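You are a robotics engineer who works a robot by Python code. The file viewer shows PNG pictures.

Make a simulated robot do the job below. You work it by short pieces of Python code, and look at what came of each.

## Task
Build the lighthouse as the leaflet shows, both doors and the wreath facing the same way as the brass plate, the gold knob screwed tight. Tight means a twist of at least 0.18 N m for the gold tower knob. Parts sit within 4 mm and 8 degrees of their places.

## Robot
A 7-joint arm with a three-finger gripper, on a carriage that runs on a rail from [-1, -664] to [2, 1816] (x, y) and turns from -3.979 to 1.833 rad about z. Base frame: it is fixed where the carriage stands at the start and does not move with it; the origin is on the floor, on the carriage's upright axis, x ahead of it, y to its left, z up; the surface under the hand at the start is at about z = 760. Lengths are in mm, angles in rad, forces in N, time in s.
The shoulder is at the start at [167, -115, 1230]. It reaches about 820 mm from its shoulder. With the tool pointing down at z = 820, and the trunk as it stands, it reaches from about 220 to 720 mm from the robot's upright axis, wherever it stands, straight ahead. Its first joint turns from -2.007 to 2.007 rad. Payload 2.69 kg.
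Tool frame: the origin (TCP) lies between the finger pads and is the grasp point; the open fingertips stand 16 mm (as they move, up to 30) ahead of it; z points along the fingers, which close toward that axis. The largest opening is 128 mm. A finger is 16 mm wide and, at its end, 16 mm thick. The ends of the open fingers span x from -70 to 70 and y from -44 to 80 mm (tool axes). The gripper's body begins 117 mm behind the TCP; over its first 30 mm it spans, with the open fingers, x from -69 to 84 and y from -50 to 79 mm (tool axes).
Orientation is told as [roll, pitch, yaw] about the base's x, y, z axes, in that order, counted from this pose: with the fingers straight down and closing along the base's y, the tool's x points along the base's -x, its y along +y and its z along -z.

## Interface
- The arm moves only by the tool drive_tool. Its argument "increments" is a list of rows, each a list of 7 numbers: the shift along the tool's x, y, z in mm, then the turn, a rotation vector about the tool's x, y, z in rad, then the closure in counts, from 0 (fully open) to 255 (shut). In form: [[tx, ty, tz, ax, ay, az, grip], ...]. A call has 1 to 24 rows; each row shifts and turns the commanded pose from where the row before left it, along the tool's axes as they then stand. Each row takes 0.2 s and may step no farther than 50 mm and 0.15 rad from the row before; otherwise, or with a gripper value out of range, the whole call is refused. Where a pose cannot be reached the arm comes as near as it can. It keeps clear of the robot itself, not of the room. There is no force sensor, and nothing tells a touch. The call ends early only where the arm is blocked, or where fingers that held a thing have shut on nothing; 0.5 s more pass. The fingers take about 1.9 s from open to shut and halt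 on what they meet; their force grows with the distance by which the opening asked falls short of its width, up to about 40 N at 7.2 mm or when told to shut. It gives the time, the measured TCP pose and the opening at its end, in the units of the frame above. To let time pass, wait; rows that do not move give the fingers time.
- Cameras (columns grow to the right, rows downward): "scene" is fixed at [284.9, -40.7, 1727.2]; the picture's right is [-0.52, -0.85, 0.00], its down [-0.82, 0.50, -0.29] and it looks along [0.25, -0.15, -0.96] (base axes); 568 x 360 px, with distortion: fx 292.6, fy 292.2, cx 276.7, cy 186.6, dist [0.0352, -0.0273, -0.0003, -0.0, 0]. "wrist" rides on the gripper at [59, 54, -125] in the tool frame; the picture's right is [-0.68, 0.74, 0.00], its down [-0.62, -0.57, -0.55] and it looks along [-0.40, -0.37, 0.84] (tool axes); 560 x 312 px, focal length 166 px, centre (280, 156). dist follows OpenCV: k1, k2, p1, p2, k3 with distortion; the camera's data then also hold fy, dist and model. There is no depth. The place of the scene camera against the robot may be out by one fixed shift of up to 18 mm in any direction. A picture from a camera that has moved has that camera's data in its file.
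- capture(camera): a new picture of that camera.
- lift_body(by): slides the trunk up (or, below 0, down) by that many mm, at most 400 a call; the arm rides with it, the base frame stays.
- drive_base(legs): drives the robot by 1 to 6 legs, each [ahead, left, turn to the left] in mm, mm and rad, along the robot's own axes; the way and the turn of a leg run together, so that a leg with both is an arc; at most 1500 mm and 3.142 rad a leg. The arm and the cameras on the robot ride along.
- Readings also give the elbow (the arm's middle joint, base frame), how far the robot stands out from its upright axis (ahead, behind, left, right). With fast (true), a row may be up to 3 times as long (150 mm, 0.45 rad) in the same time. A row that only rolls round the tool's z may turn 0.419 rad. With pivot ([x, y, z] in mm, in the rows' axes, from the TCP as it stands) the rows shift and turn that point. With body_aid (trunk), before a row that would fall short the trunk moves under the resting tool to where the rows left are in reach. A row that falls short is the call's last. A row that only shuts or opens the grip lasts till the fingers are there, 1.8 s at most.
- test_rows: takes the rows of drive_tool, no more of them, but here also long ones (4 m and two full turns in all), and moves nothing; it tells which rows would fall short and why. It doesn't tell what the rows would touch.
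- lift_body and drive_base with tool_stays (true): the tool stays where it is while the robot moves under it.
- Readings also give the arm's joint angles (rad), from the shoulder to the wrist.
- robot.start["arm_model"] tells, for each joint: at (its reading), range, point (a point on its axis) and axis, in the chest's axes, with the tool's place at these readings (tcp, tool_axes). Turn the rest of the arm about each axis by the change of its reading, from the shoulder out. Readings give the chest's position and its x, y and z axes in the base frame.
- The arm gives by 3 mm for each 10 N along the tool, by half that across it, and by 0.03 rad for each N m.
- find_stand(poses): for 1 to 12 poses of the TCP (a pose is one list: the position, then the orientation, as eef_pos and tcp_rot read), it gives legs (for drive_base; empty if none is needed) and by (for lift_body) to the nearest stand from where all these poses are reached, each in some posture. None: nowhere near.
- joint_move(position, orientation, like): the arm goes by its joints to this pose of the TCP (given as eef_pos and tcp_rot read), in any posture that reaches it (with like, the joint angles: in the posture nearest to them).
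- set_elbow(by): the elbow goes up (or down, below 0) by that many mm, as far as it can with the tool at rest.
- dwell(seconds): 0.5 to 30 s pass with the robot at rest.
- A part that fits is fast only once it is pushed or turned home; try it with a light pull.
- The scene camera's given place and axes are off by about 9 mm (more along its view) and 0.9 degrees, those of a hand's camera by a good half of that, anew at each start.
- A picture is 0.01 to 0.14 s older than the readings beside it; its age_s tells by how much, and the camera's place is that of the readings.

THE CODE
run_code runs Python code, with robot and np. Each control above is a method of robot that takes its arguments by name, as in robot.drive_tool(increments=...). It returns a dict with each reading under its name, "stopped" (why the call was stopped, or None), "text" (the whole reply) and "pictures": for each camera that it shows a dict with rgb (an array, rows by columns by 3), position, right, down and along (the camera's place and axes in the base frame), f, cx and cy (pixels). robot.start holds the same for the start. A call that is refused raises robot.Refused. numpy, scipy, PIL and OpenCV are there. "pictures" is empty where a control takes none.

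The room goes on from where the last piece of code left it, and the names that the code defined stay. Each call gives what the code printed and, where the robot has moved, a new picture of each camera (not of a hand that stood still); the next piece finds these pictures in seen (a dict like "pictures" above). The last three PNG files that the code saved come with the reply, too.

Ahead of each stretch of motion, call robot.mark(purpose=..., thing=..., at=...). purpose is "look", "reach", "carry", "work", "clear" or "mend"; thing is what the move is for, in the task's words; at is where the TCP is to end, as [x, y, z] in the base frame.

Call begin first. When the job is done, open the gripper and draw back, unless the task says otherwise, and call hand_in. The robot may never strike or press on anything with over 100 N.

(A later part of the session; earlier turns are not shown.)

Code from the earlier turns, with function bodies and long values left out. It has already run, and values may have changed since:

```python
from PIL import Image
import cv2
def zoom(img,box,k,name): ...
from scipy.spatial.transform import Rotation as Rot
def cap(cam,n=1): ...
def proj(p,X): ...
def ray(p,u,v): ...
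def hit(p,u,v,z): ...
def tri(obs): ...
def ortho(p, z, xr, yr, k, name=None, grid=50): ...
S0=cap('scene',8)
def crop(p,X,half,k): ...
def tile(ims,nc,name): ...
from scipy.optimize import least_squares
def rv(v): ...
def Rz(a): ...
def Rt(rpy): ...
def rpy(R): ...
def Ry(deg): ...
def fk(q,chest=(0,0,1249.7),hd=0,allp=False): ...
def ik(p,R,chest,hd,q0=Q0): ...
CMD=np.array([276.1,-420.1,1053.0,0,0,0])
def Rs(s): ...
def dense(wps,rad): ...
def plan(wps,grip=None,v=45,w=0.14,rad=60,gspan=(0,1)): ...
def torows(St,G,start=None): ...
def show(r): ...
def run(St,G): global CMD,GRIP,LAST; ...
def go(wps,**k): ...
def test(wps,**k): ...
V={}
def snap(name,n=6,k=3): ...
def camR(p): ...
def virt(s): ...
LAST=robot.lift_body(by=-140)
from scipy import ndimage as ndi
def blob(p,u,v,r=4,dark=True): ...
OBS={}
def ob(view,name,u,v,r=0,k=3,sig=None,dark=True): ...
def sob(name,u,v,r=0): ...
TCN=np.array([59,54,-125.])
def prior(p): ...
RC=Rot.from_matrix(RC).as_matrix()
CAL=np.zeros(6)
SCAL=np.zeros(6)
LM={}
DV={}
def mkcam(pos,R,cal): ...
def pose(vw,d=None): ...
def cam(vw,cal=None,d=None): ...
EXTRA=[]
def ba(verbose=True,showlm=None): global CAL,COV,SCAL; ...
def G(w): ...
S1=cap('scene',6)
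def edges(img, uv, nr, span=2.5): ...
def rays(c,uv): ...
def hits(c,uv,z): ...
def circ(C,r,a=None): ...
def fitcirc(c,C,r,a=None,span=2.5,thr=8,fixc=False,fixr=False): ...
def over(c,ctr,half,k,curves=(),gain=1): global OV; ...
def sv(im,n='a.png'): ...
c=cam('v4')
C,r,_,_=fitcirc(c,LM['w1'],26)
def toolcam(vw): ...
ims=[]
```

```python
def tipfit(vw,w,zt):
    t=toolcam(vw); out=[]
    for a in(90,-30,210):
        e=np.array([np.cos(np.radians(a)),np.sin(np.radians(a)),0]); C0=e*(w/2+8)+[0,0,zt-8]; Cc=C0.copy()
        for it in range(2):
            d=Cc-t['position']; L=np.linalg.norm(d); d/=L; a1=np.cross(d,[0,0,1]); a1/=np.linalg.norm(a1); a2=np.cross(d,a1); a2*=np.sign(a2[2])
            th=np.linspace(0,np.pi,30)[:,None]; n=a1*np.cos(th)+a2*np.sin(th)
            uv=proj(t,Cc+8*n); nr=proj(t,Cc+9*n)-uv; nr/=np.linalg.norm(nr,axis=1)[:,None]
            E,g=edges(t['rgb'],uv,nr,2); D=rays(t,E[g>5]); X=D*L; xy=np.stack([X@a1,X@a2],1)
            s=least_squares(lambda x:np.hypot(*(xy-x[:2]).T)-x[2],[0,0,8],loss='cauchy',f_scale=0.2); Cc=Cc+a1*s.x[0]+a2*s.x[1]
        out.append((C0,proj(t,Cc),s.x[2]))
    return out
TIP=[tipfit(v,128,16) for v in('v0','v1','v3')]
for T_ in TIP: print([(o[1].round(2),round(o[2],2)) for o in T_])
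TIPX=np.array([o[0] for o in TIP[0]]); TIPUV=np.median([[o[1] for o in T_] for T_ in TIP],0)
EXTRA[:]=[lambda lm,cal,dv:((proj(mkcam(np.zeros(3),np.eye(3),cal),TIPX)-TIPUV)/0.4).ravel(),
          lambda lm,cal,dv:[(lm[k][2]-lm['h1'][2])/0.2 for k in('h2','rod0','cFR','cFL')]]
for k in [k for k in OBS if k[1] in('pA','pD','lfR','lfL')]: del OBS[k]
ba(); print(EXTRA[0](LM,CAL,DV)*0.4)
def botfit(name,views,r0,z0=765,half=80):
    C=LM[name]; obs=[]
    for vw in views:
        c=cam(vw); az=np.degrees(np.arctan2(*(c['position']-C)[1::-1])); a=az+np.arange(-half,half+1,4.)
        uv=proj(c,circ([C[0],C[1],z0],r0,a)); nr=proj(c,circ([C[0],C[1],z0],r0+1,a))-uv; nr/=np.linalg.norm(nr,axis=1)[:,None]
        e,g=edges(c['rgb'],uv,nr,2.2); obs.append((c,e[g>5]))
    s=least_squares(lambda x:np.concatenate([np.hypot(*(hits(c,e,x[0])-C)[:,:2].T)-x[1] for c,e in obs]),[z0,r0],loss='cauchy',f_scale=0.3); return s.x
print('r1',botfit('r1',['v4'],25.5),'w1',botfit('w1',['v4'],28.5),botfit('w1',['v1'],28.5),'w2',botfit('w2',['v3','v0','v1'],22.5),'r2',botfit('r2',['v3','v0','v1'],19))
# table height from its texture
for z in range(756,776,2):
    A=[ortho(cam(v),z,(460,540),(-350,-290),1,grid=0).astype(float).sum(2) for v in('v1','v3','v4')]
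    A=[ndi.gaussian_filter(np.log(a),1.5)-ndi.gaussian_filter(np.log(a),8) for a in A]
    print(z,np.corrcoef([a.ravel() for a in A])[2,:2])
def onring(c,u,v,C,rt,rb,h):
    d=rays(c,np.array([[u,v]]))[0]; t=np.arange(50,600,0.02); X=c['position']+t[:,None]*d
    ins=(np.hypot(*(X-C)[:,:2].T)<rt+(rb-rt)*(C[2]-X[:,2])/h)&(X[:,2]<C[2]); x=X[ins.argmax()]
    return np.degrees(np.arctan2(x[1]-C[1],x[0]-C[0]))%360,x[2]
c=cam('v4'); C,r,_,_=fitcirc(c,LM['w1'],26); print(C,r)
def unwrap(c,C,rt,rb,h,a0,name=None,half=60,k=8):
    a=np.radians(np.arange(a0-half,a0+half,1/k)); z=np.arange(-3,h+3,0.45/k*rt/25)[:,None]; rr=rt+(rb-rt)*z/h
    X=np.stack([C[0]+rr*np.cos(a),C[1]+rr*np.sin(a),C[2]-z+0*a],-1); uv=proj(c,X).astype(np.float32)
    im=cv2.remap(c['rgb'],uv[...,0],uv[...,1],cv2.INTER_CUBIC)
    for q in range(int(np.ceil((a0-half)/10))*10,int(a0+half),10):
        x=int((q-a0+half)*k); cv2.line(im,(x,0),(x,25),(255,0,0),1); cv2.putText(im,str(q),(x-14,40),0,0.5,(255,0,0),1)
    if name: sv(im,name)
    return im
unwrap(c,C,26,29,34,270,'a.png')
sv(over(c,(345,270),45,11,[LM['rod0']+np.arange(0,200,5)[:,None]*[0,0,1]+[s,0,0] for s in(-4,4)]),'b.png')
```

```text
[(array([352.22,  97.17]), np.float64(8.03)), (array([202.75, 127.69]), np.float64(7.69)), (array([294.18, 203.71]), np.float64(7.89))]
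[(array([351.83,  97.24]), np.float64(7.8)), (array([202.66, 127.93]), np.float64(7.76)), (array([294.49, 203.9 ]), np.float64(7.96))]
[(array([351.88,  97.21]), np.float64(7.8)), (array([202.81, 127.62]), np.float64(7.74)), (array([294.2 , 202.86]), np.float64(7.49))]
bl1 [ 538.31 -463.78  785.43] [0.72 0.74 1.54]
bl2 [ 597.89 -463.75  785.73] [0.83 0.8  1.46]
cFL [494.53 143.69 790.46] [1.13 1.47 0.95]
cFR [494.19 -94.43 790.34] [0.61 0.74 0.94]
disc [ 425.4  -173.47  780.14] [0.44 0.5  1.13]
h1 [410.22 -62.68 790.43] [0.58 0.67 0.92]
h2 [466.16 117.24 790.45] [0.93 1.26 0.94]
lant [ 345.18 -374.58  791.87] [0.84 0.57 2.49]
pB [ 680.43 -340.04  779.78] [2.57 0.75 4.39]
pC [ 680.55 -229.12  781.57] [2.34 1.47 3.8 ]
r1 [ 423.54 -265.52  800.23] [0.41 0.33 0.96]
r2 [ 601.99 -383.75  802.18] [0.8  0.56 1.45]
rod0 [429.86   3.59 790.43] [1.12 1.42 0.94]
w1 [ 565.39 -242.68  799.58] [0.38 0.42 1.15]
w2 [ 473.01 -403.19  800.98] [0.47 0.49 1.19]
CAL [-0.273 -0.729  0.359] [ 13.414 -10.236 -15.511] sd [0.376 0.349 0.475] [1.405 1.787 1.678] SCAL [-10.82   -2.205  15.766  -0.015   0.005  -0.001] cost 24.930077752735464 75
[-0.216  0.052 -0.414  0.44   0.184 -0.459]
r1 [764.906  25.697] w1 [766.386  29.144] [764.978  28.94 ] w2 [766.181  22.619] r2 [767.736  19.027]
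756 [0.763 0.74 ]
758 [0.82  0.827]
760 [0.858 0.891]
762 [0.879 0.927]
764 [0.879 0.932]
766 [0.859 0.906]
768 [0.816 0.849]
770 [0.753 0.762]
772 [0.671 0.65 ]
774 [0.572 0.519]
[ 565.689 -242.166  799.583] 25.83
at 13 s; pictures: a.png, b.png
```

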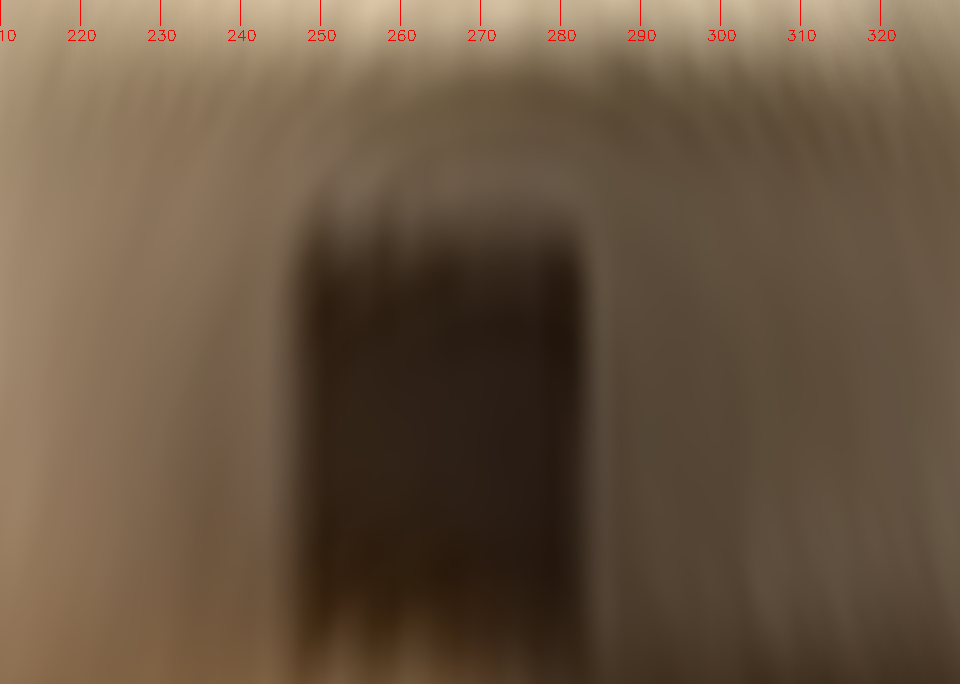

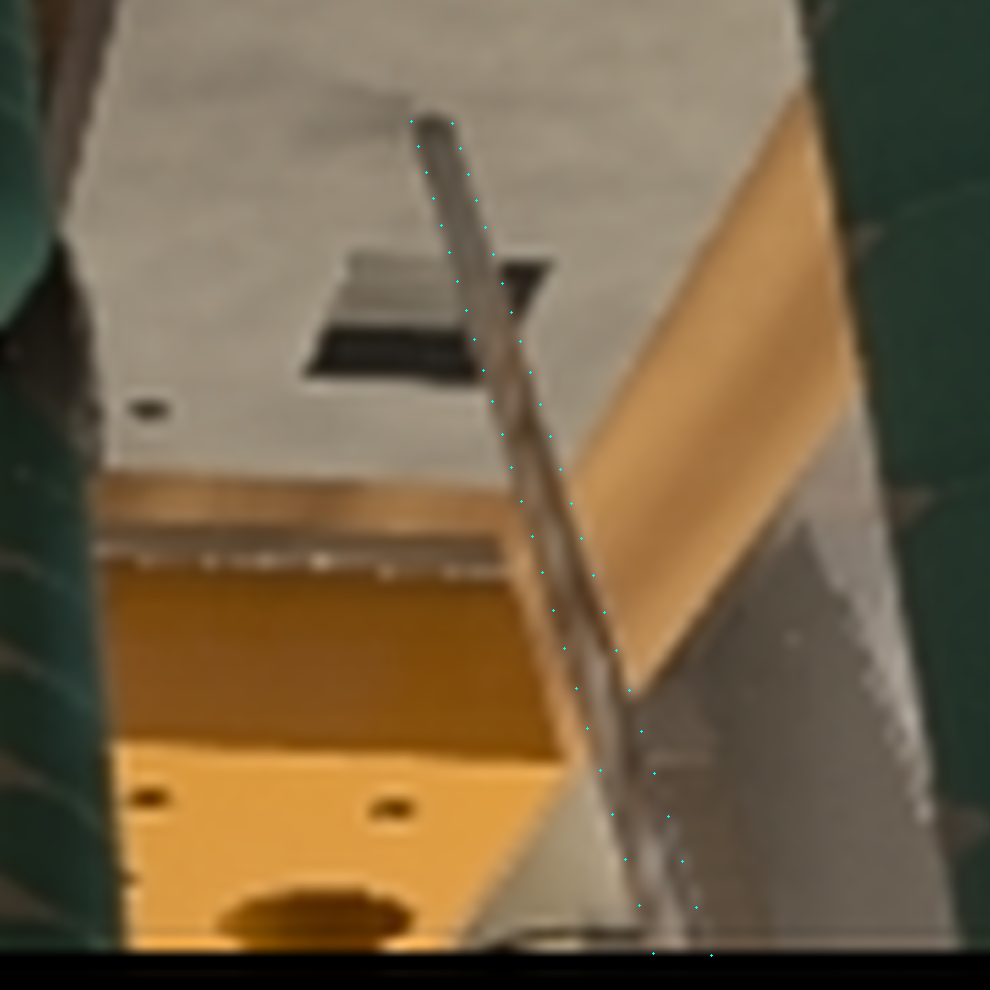

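```python
d=ray(cam('S'),*OBS[('S','rod')][:2]); o=cam('S')['position']; t=(LM['rod0']-o)[:2]@d[:2]/(d[:2]@d[:2]); print('rod top',o+t*d)
def grip(w=None,g=None):
    g=G(w) if g is None else g
    return run(np.array([CMD]),[g])
robot.mark(purpose="reach",thing="white tower ring with the door",at=[565,-243,812])
go([(565.2,-242.8,812.3,135)],grip=G(66),v=20)
p=snap('v5',k=0)
ob('v5','w1',*proj(cam('v5'),LM['w1']),7,k=0); print(proj(cam('v5'),LM['w1']),OBS[('v5','w1')],pose('v5')[0])
C,r,_,_=fitcirc(cam('v5'),LM['w1'],26,a=np.r_[240:330:4,0:90:4,120:210:4]); print(C,r)
if np.linalg.norm((C-pose('v5')[0])[:2])<2: grip(50.3)
p=snap('v6')
```

```text
rod top [ 430.175    2.496 1005.703]
t 14.4 pos [564.8, -238.8, 822.9] rot [-0.021, -0.019, 2.358] grip 66.9 q [0.29, -0.361, 0.756, 1.925, -0.073, 0.532, -2.477] stopped None
   cmd [ 565.2 -242.8  812.3  135.     0.     0. ] err [-0.4  4.  10.6] [ 0.028 -0.001  0.002] chest [-2.0, -227.6, 1110.4] [-0.1, -227.4, -0.004]
[281.703 139.884] (np.float64(291.6350971632587), np.float64(138.907134044033), 0.2) [ 565.12  -239.801  822.779]
[ 564.642 -238.493  799.583] 26.89
t 15.1 pos [563.6, -235.6, 824.3] rot [-0.027, -0.028, 2.358] grip 51.6 q [0.291, -0.367, 0.754, 1.923, -0.051, 0.541, -2.499] stopped None
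   cmd [ 565.2 -242.8  812.3  135.     0.     0. ] err [-1.6  7.2 12. ] [0.039 0.001 0.001] chest [-3.3, -227.5, 1109.9] [-0.1, -227.3, -0.004]
at 15 s; pictures: scene, wrist, w.png
```

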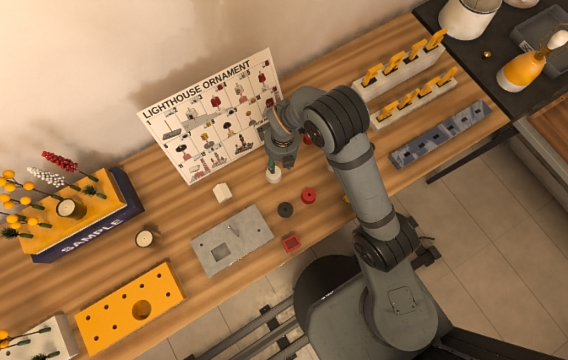

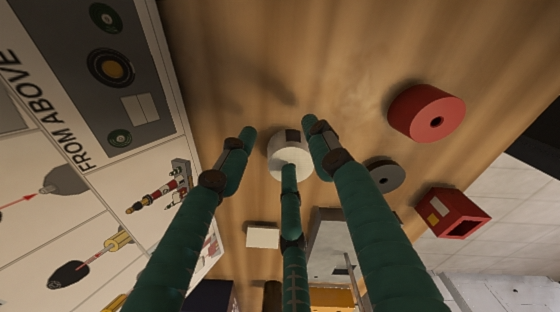

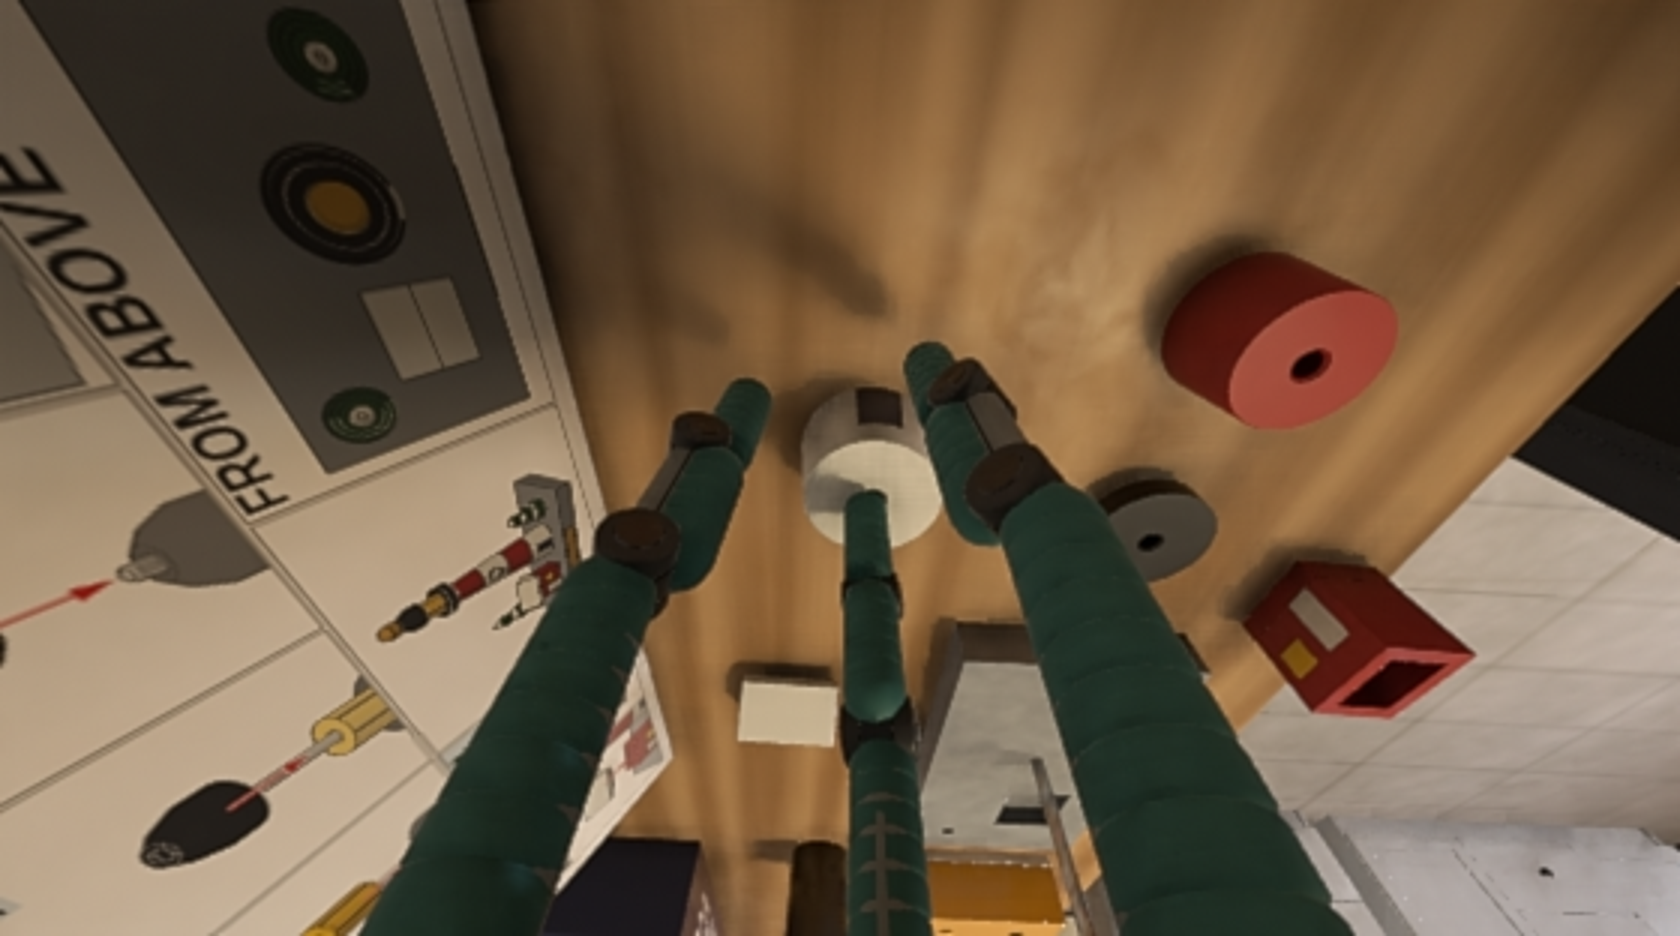

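```python
del OBS[('v5','w1')]
zoom(V['v5']['rgb'],(0,0,560,312),3,'a.png')
tile([over(cam(v),(280,150),60,6,[circ(LM['w1'],26),circ(LM['r1'],22.5)]) for v in('v4','v5','v6')],3,'b.png')
for v in('v5','v6'): print(proj(cam(v),LM['r1'])*3+1.5)
S1=cap('scene',6); tile([crop(S0,(564,-243,800),30,12),crop(S1,(564,-243,800),30,12)],2,'c.png')
```

```text
[1310.991  381.084]
[1311.711  367.025]
at 15 s; pictures: a.png, c.png
```

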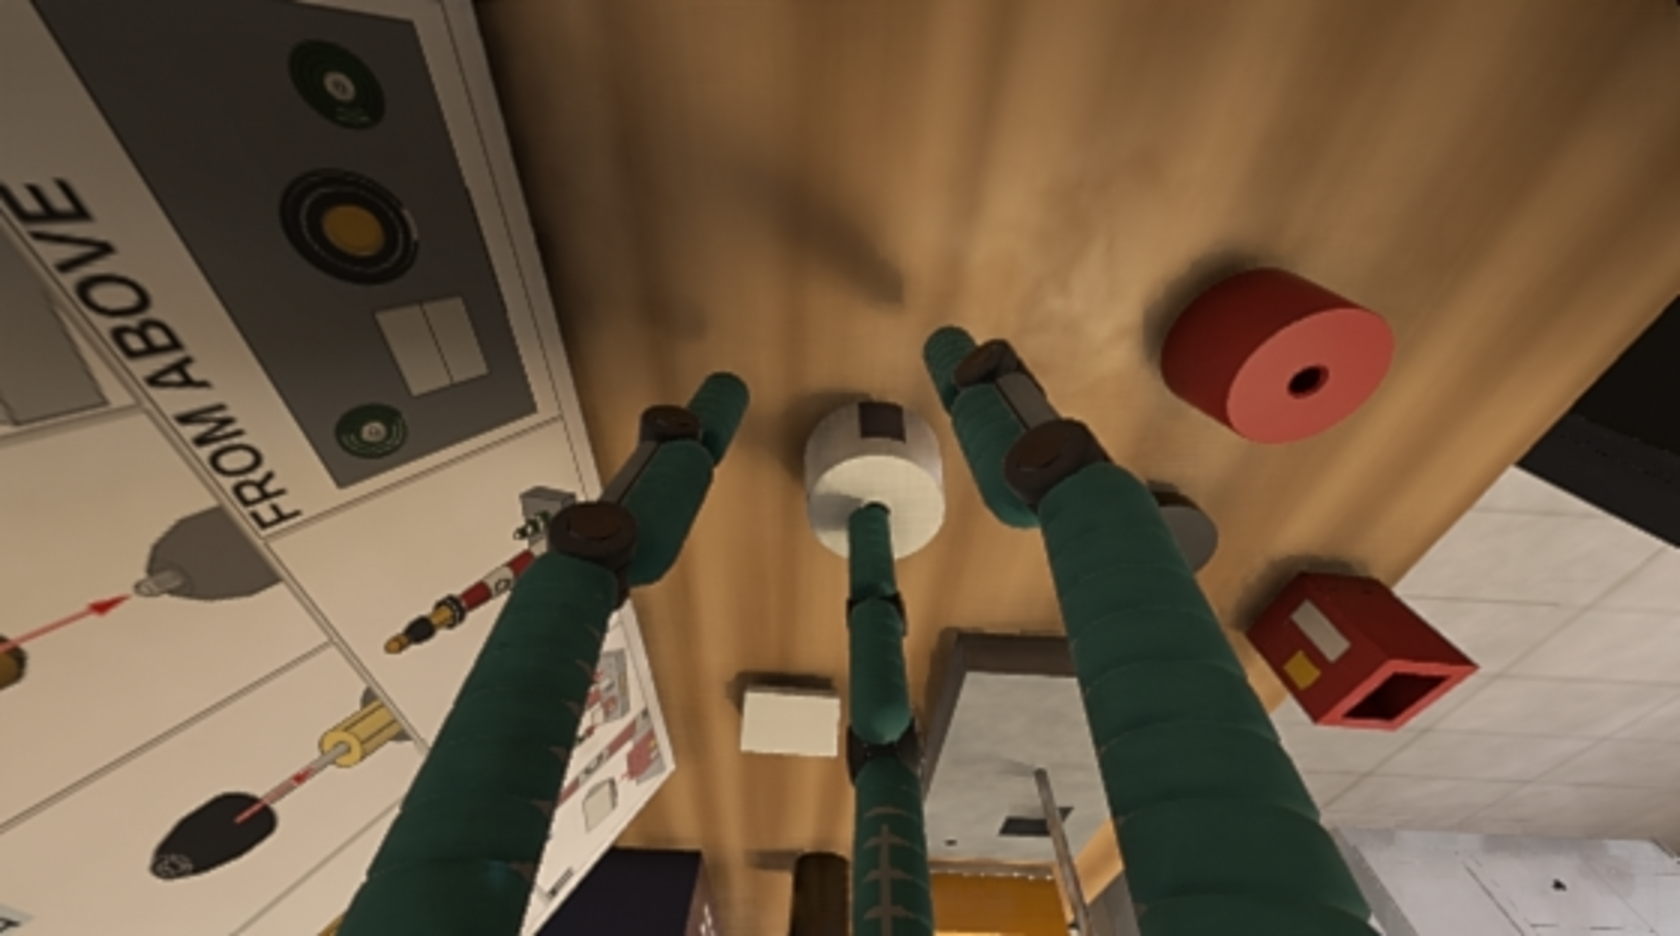

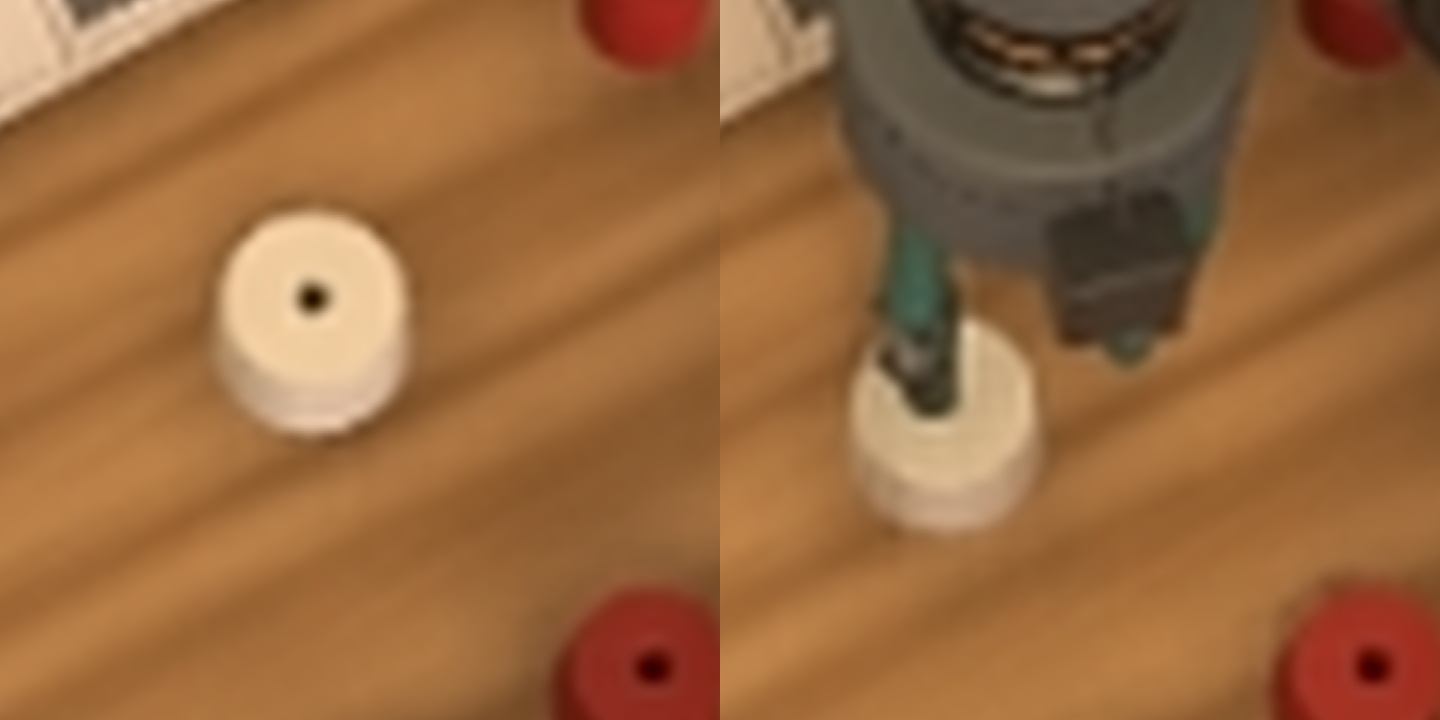

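```python
c=cam('v6'); C=hit(c,874/3-.5,492/3-.5,799.6); C,r,n,e=fitcirc(c,C,26,a=np.r_[0:60:4,120:150:4,220:330:4]); print(C,r,n,e)
robot.mark(purpose="mend",thing="white tower ring with the door",at=[C[0],C[1],838])
go([(565.2,-242.8,840),(C[0],C[1],838,130)],grip=G(76),v=15,rad=12,gspan=(0.45,1))
p=snap('v7'); c=cam('v7'); C,r,n,e=fitcirc(c,C,26,a=np.r_[0:60:4,120:360:4],span=4); print(C,r,n,e,pose('v7')[0])
sv(over(c,C,45,9,[circ(C,r)]))
```

```text
[ 551.956 -209.069  799.6  ] 28.24 35 0.46
t 16.9 pos [552.8, -209.1, 838.0] rot [-0.006, 0.004, 2.264] grip 76.0 q [0.215, -0.377, 0.677, 2.005, -0.141, 0.527, -2.232] stopped None
   cmd [ 551.956 -209.069  838.     130.       0.       0.   ] err [ 0.844 -0.031  0.   ] [ 0.001 -0.007 -0.005] chest [0.2, -229.0, 1108.6] [-0.1, -227.5, -0.004]
[ 554.82  -211.832  799.6  ] 25.63 75 0.1 [ 552.782 -208.717  837.735]
at 17 s; pictures: scene, wrist, w.png, a.png
```

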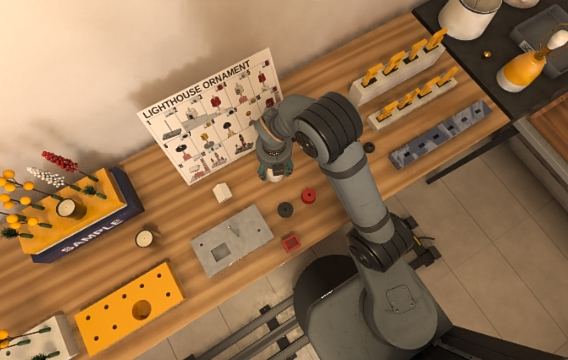

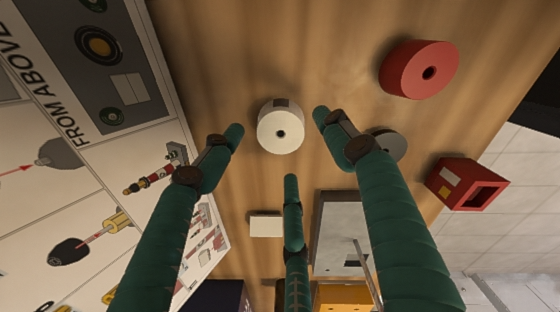

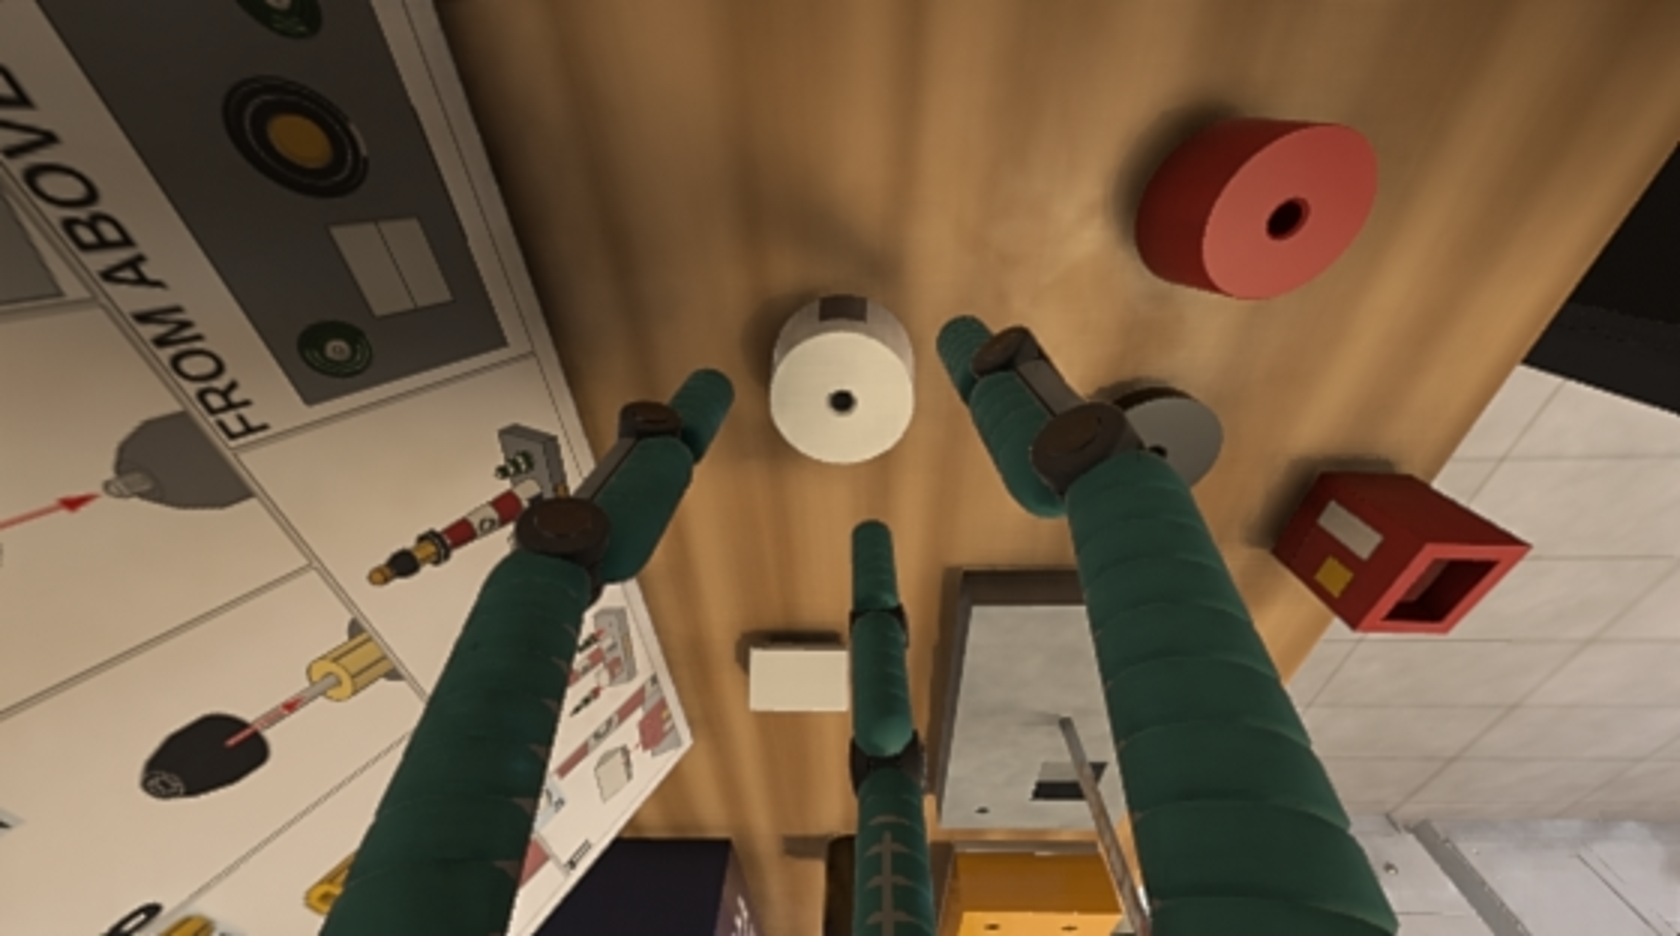

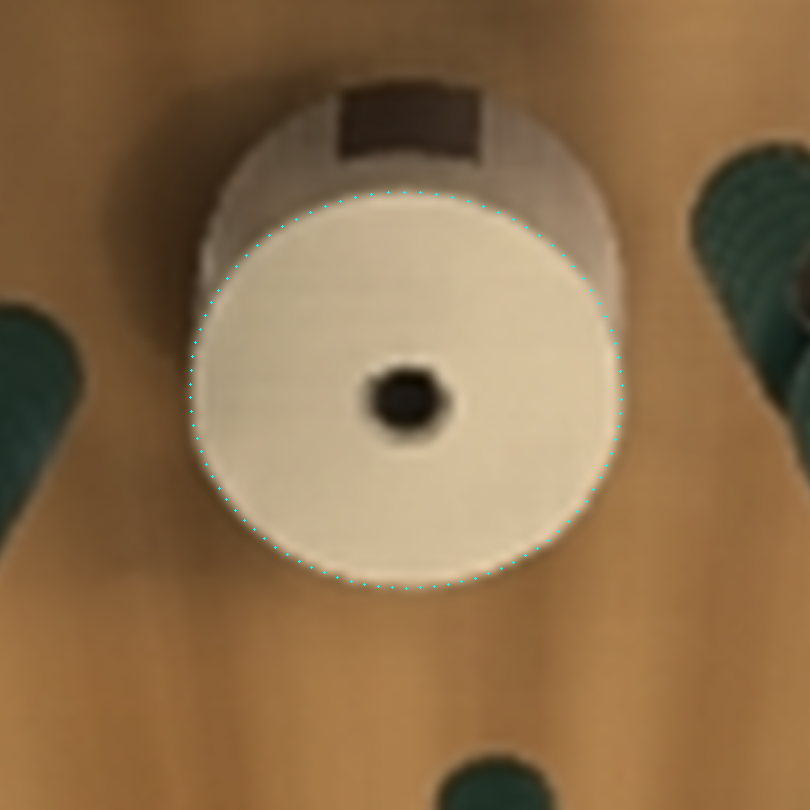

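```python
def err(): return np.array(LAST['eef_pos'])-CMD[:3]
def free_arcs(yaw): return np.r_[-35:36:4,75:160:4,205:280:4]+137.5+yaw
robot.mark(purpose="reach",thing="white tower ring with the door",at=[554.3,-212,812.5])
go([(554.3,-212.0,812.5,130)],grip=G(68),v=14)
p=snap('v8',k=0); c=cam('v8'); C2,r,n,e=fitcirc(c,C,25.7,a=free_arcs(130)); print(C2,r,n,e,pose('v8')[0])
if np.linalg.norm((C2-pose('v8')[0])[:2])<2 and np.abs(err()).max()<2.5 and e<0.3 and abs(r-25.7)<0.6:
    grip(50.3); p=snap('v9')
    c=cam('v9'); C2,r,n,e=fitcirc(c,C,25.7,a=free_arcs(130)); print(C2,r,n,e,pose('v9')[0]); unwrap(c,C2,25.7,28.8,36,270,'a.png')
```

```text
t 18.2 pos [554.7, -210.9, 812.5] rot [-0.004, 0.002, 2.264] grip 67.1 q [0.22, -0.375, 0.756, 1.991, -0.122, 0.452, -2.218] stopped None
   cmd [ 554.3 -212.   812.5  130.     0.     0. ] err [0.4 1.1 0. ] [ 0.001 -0.004 -0.005] chest [0.3, -228.8, 1108.6] [-0.1, -227.5, -0.004]
[ 555.145 -211.967  799.6  ] 25.53 59 0.09 [ 554.791 -211.177  811.856]
t 19.3 pos [554.8, -210.8, 812.6] rot [-0.004, 0.002, 2.264] grip 53.5 q [0.22, -0.375, 0.757, 1.991, -0.119, 0.454, -2.222] stopped None
   cmd [ 554.3 -212.   812.5  130.     0.     0. ] err [0.5 1.2 0.1] [ 0.001 -0.004 -0.005] chest [0.1, -228.9, 1108.6] [-0.1, -227.5, -0.004]
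[ 554.295 -211.564  799.6  ] 25.49 59 0.09 [ 554.486 -211.08   811.804]
at 19 s; pictures: scene, wrist, w.png, a.png
```

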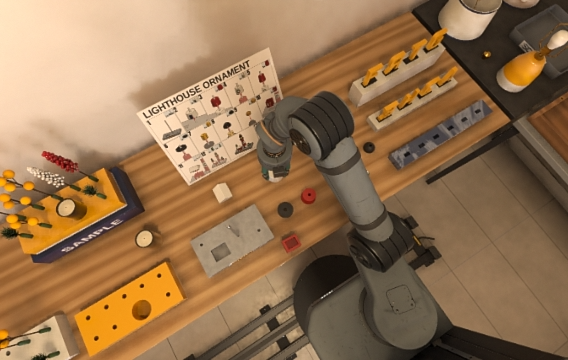

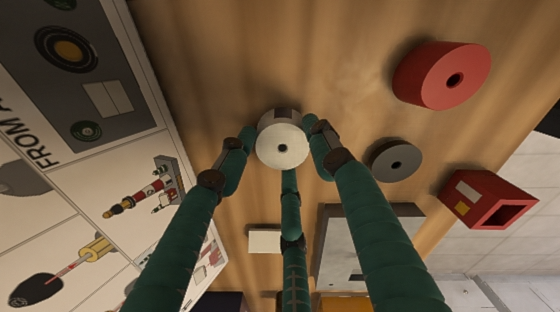

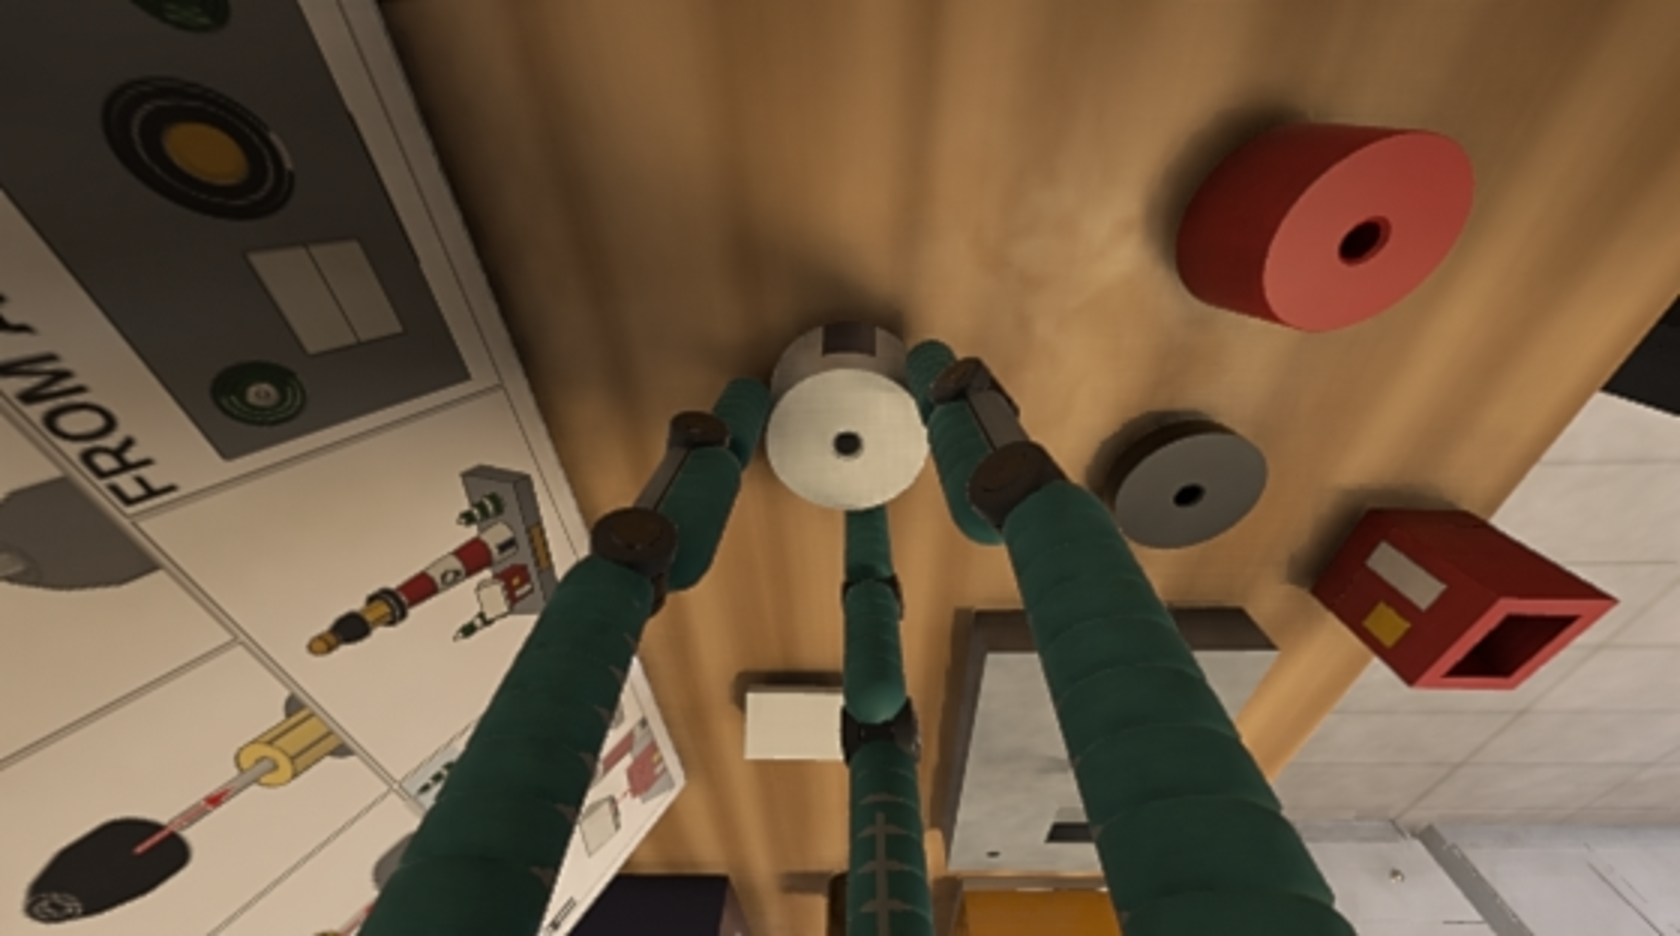

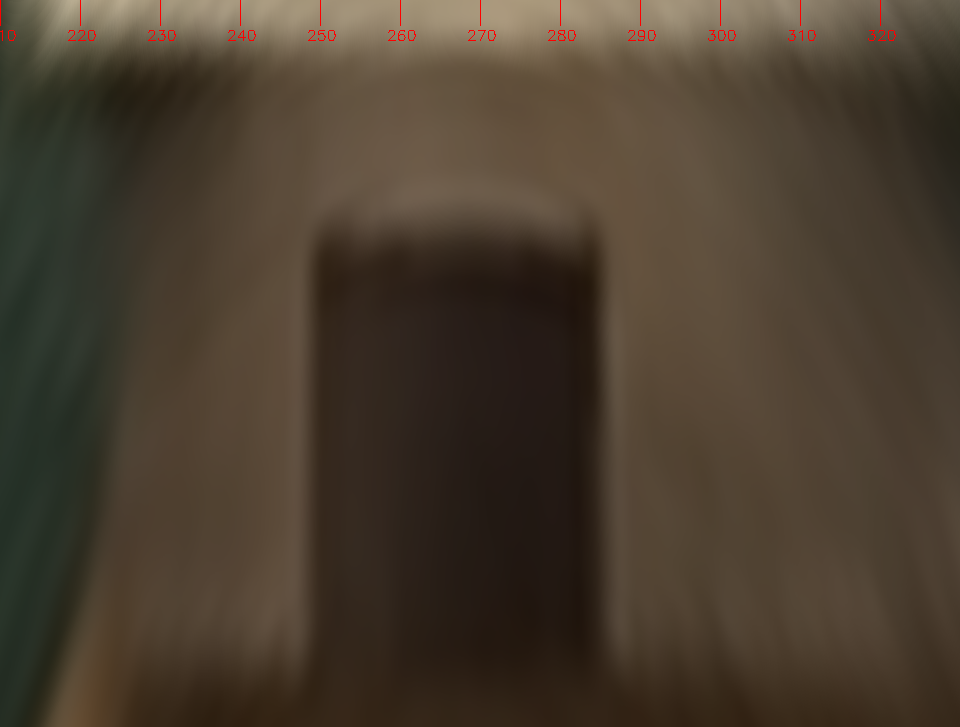

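```python
def fmask(img):
    h=cv2.cvtColor(img,cv2.COLOR_RGB2HSV); m=(h[...,0]>60)&(h[...,0]<105)&(h[...,1]>60)
    return ndi.binary_dilation(m,iterations=2)
def topfit(c,C,r,span=3,extra=None,**k):
    a=np.arange(0,360,4.) if extra is None else np.array(extra,float); uv=proj(c,circ(C,r,a)); m=fmask(c['rgb'])
    ok=(uv[:,0]>3)&(uv[:,0]<556)&(uv[:,1]>3)&(uv[:,1]<308); ij=np.clip(uv.round().astype(int),0,[559,311]); ok&=~m[ij[:,1],ij[:,0]]
    return fitcirc(c,C,r,a[ok],span=span,**k)
RAD={'w1':25.7,'r1':22.5,'w2':19.3,'disc':26.5,'w1b':25.7}
def obtop(vw,n,sig=0.15,**k):
    c=cam(vw); C,r,m,e=topfit(c,LM[n],RAD[n],**k); print('  ',vw,n,(C-LM[n])[:2],r,m,e); OBS[(vw,n)]=(*proj(c,C),sig)
def obhole(vw,n,r=4,sig=0.2):
    c=cam(vw); X=LM[n].copy(); px=np.linalg.norm(X-c['position'])/166; R=r+2.2*px
    for it in range(3):
        im=ortho(c,X[2],(X[0]-1.5*R,X[0]+1.5*R),(X[1]-1.5*R,X[1]+1.5*R),4,grid=0).astype(float).sum(2)
        dx=1.5*R-np.arange(im.shape[0])[:,None]/4; dy=1.5*R-np.arange(im.shape[1])[None]/4; rr=np.hypot(dx,dy)
        bg=np.median(im[(rr>R)&(rr<1.4*R)]); lo=im[rr<R].min(); w=np.clip((bg-im)/(bg-lo)*3-0.6,0,1)*(rr<R)
        X[0]+=(w*dx).sum()/w.sum(); X[1]+=(w*dy).sum()/w.sum()
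    print('  ',vw,n,(X-LM[n])[:2],round(np.sqrt(w.sum()/16/np.pi),2)); OBS[(vw,n)]=(*proj(c,X),sig)
LM['w1b']=np.array([554.9,-211.9,799.6])
for vw,ns in [('v1','w1 r1 w2 disc'),('v2','w1 r1 w2 disc'),('v3','w1 r1 w2'),('v4','w1 r1'),('v5','r1'),('v6','r1'),('v7','w1b r1'),('v8','w1b r1'),('v9','r1 disc'),('v0','disc')]:
    for n in ns.split(): obtop(vw,n)
for vw in('v4','v5','v6','v7','v8','v9'): obhole(vw,'h2')
obhole('v4','h1'); obhole('v0','h1')
# held rings lie on the tool axis
HELD=[proj(cam('v9'),C2)]
def heldres(lm,cal,dv):
    t=mkcam(np.zeros(3),np.eye(3),cal); d=rays(t,np.array(HELD)); n=np.cross(d,[0,0,1]); n/=np.linalg.norm(n,axis=1)[:,None]
    return n@t['position']/0.3
EXTRA.append(heldres)
ba()
c=cam('v9'); tile([ortho(cam(v),790.4,(340,520),(-120,170),3) for v in('v4','v7','v9','S')],2,'a.png')
```

```text
v1 w1 [ 0.062 -0.152] 26.12 90 0.22
   v1 r1 [-0.101 -0.08 ] 22.58 90 0.17
   v1 w2 [ 0.328 -0.388] 19.86 90 0.19
   v1 disc [-0.264 -1.575] 28.15 63 0.25
   v2 w1 [ 0.337 -0.031] 26.0 90 0.2
   v2 r1 [-0.044 -0.049] 22.78 90 0.18
   v2 w2 [ 0.449 -0.533] 19.82 89 0.19
   v2 disc [-0.349 -1.18 ] 27.79 62 0.37
   v3 w1 [0.567 0.061] 25.85 89 0.15
   v3 r1 [-0.015  0.174] 22.78 51 0.12
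   v3 w2 [ 0.402 -0.401] 19.7 89 0.15
   v4 w1 [0.308 0.509] 25.84 90 0.13
   v4 r1 [0.263 0.148] 22.51 90 0.15
   v5 r1 [1.051 0.237] 22.43 90 0.1
   v6 r1 [ 0.691 -0.302] 22.36 90 0.1
   v7 w1b [-0.086 -0.009] 25.59 90 0.11
   v7 r1 [ 0.998 -0.275] 22.37 90 0.09
   v8 w1b [ 0.223 -0.045] 25.51 90 0.1
   v8 r1 [ 1.96  -0.437] 22.22 90 0.08
   v9 r1 [ 1.569 -0.414] 22.23 90 0.07
   v9 disc [ 1.004 -1.064] 26.82 89 0.14
   v0 disc [ 0.217 -0.084] 26.94 88 0.21
   v4 h2 [1.275 0.545] 5.05
   v5 h2 [0.097 0.551] 4.92
   v6 h2 [ 0.598 -1.726] 4.98
   v7 h2 [ 1.037 -2.7  ] 4.48
   v8 h2 [ 1.154 -2.986] 4.58
   v9 h2 [ 1.025 -3.218] 4.52
   v4 h1 [-0.182  0.03 ] 4.1
   v0 h1 [-1.924  1.895] 4.94
bl1 [ 538.63 -464.26  784.61] [0.68 0.67 1.52]
bl2 [ 598.39 -464.39  784.83] [0.79 0.73 1.42]
cFL [495.83 145.76 789.06] [1.09 1.37 0.84]
cFR [494.86 -93.79 788.97] [0.57 0.68 0.83]
disc [ 425.82 -174.08  779.83] [0.35 0.34 0.72]
h1 [409.36 -60.65 789.04] [0.55 0.6  0.81]
h2 [466.58 119.71 789.07] [0.77 1.2  0.83]
lant [ 344.76 -374.78  792.99] [0.83 0.53 2.5 ]
pB [ 680.21 -340.15  780.19] [2.51 0.72 4.29]
pC [ 680.63 -229.46  781.74] [2.34 1.46 3.76]
r1 [ 423.72 -265.28  799.27] [0.34 0.24 0.63]
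r2 [ 602.75 -384.23  801.07] [0.77 0.5  1.42]
rod0 [429.63   5.24 789.04] [1.1  1.4  0.84]
w1 [ 565.89 -242.79  800.21] [0.3  0.33 0.97]
w1b [ 554.72 -212.19  800.68] [0.3  1.66 3.2 ]
w2 [ 473.55 -403.78  800.2 ] [0.41 0.41 1.12]
CAL [-0.358 -0.534  0.46 ] [ 12.766 -11.293 -14.3  ] sd [0.323 0.327 0.481] [1.262 1.62  1.625] SCAL [-8.941 -4.808 21.797 -0.019  0.003 -0.001] cost 40.972467357395985 99
at 19 s; pictures: a.png
```

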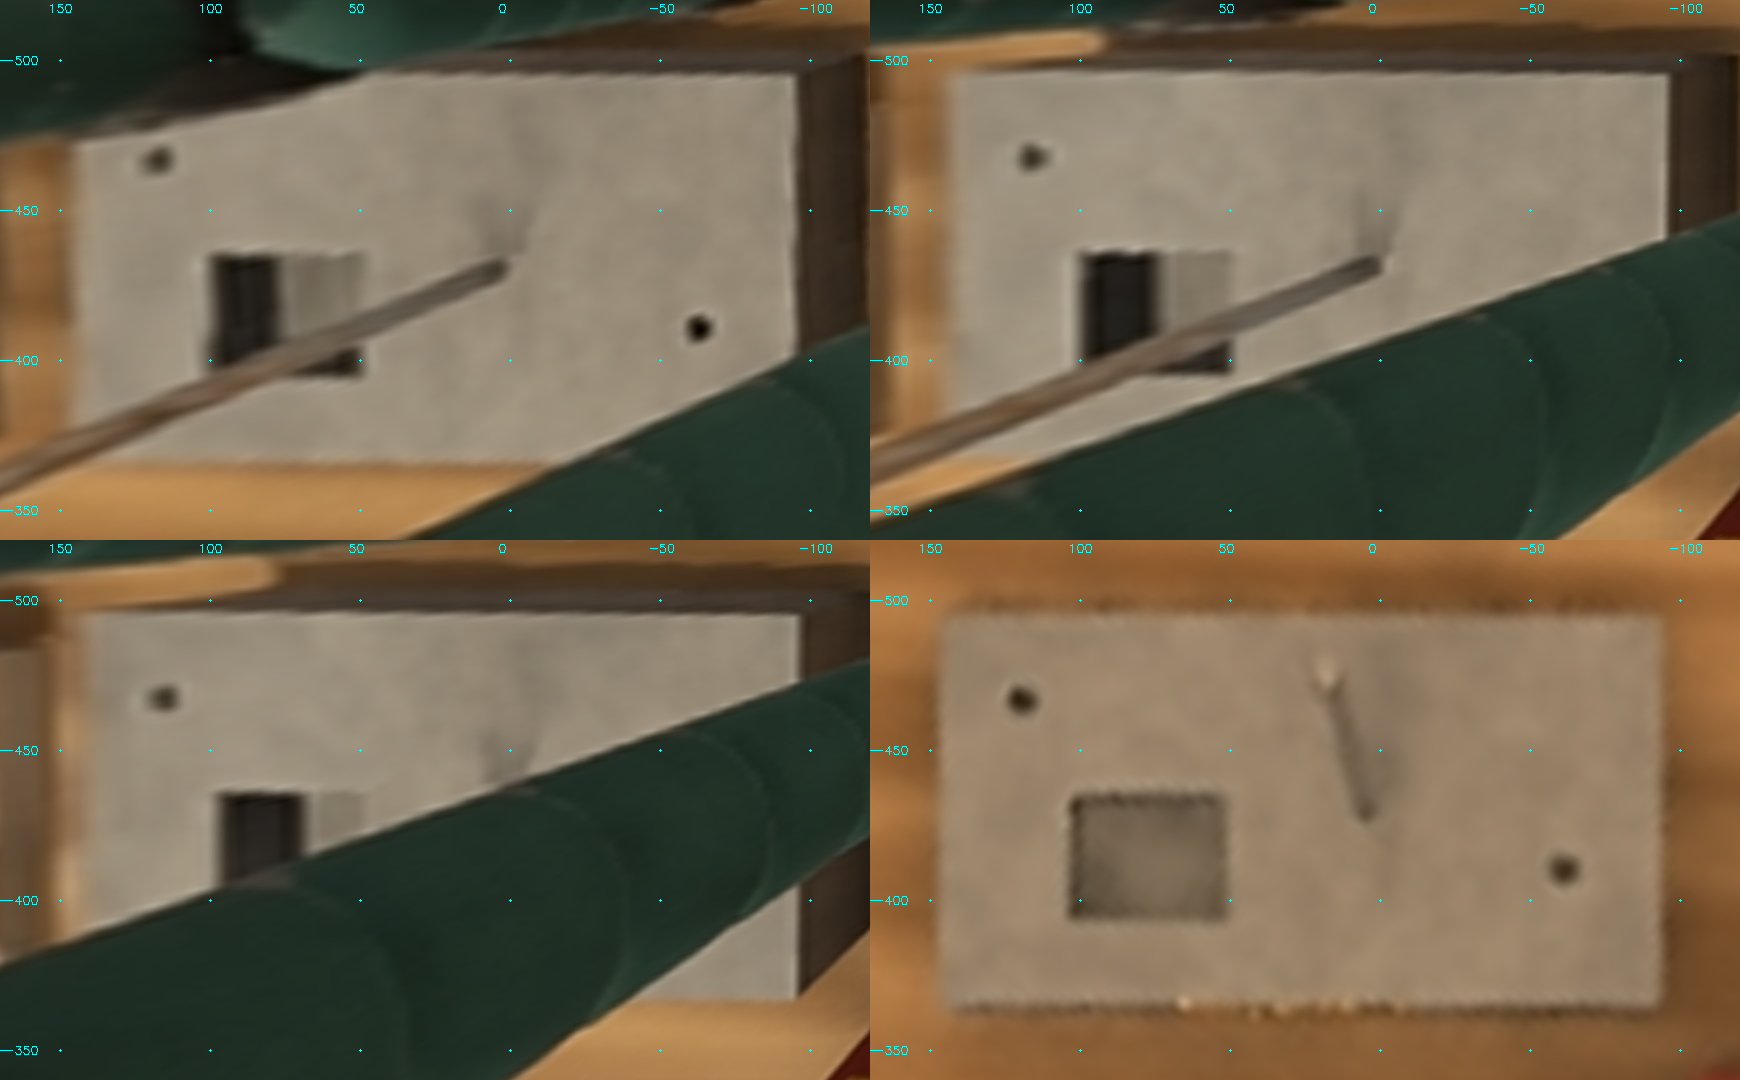

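```python
def vcam(s):
    s=np.r_[s,np.zeros(6-len(s))]; return mkcam(s[:3],Rs(s),CAL)
s=(465,-14,1072,42.6)
print(proj(vcam(s),[[430,5,1004],[430,5,789],LM['h1'],LM['h2']]))
wp=[(554.3,-212,880,125),(510,-100,1065,65),s]
test(wp)
robot.mark(purpose="carry",thing="white tower ring with the door",at=[430,5,892])
go(wp)
p=snap('v10')
```

```text
[[299.328  96.497]
 [291.104  73.182]
 [260.868  62.233]
 [339.971  91.138]]
14 rows: every row is in reach
t 22.5 pos [465.3, -13.9, 1071.7] rot [-0.01, 0.001, 0.742] grip 53.5 q [-0.347, -0.225, 0.129, 1.756, -0.442, 1.494, -0.6] stopped None
   cmd [ 465.   -14.  1072.    42.6    0.     0. ] err [ 0.3  0.1 -0.3] [-0.008 -0.006 -0.002] chest [0.2, -228.8, 1108.6] [-0.1, -227.5, -0.004]
at 23 s; pictures: scene, wrist, w.png
```

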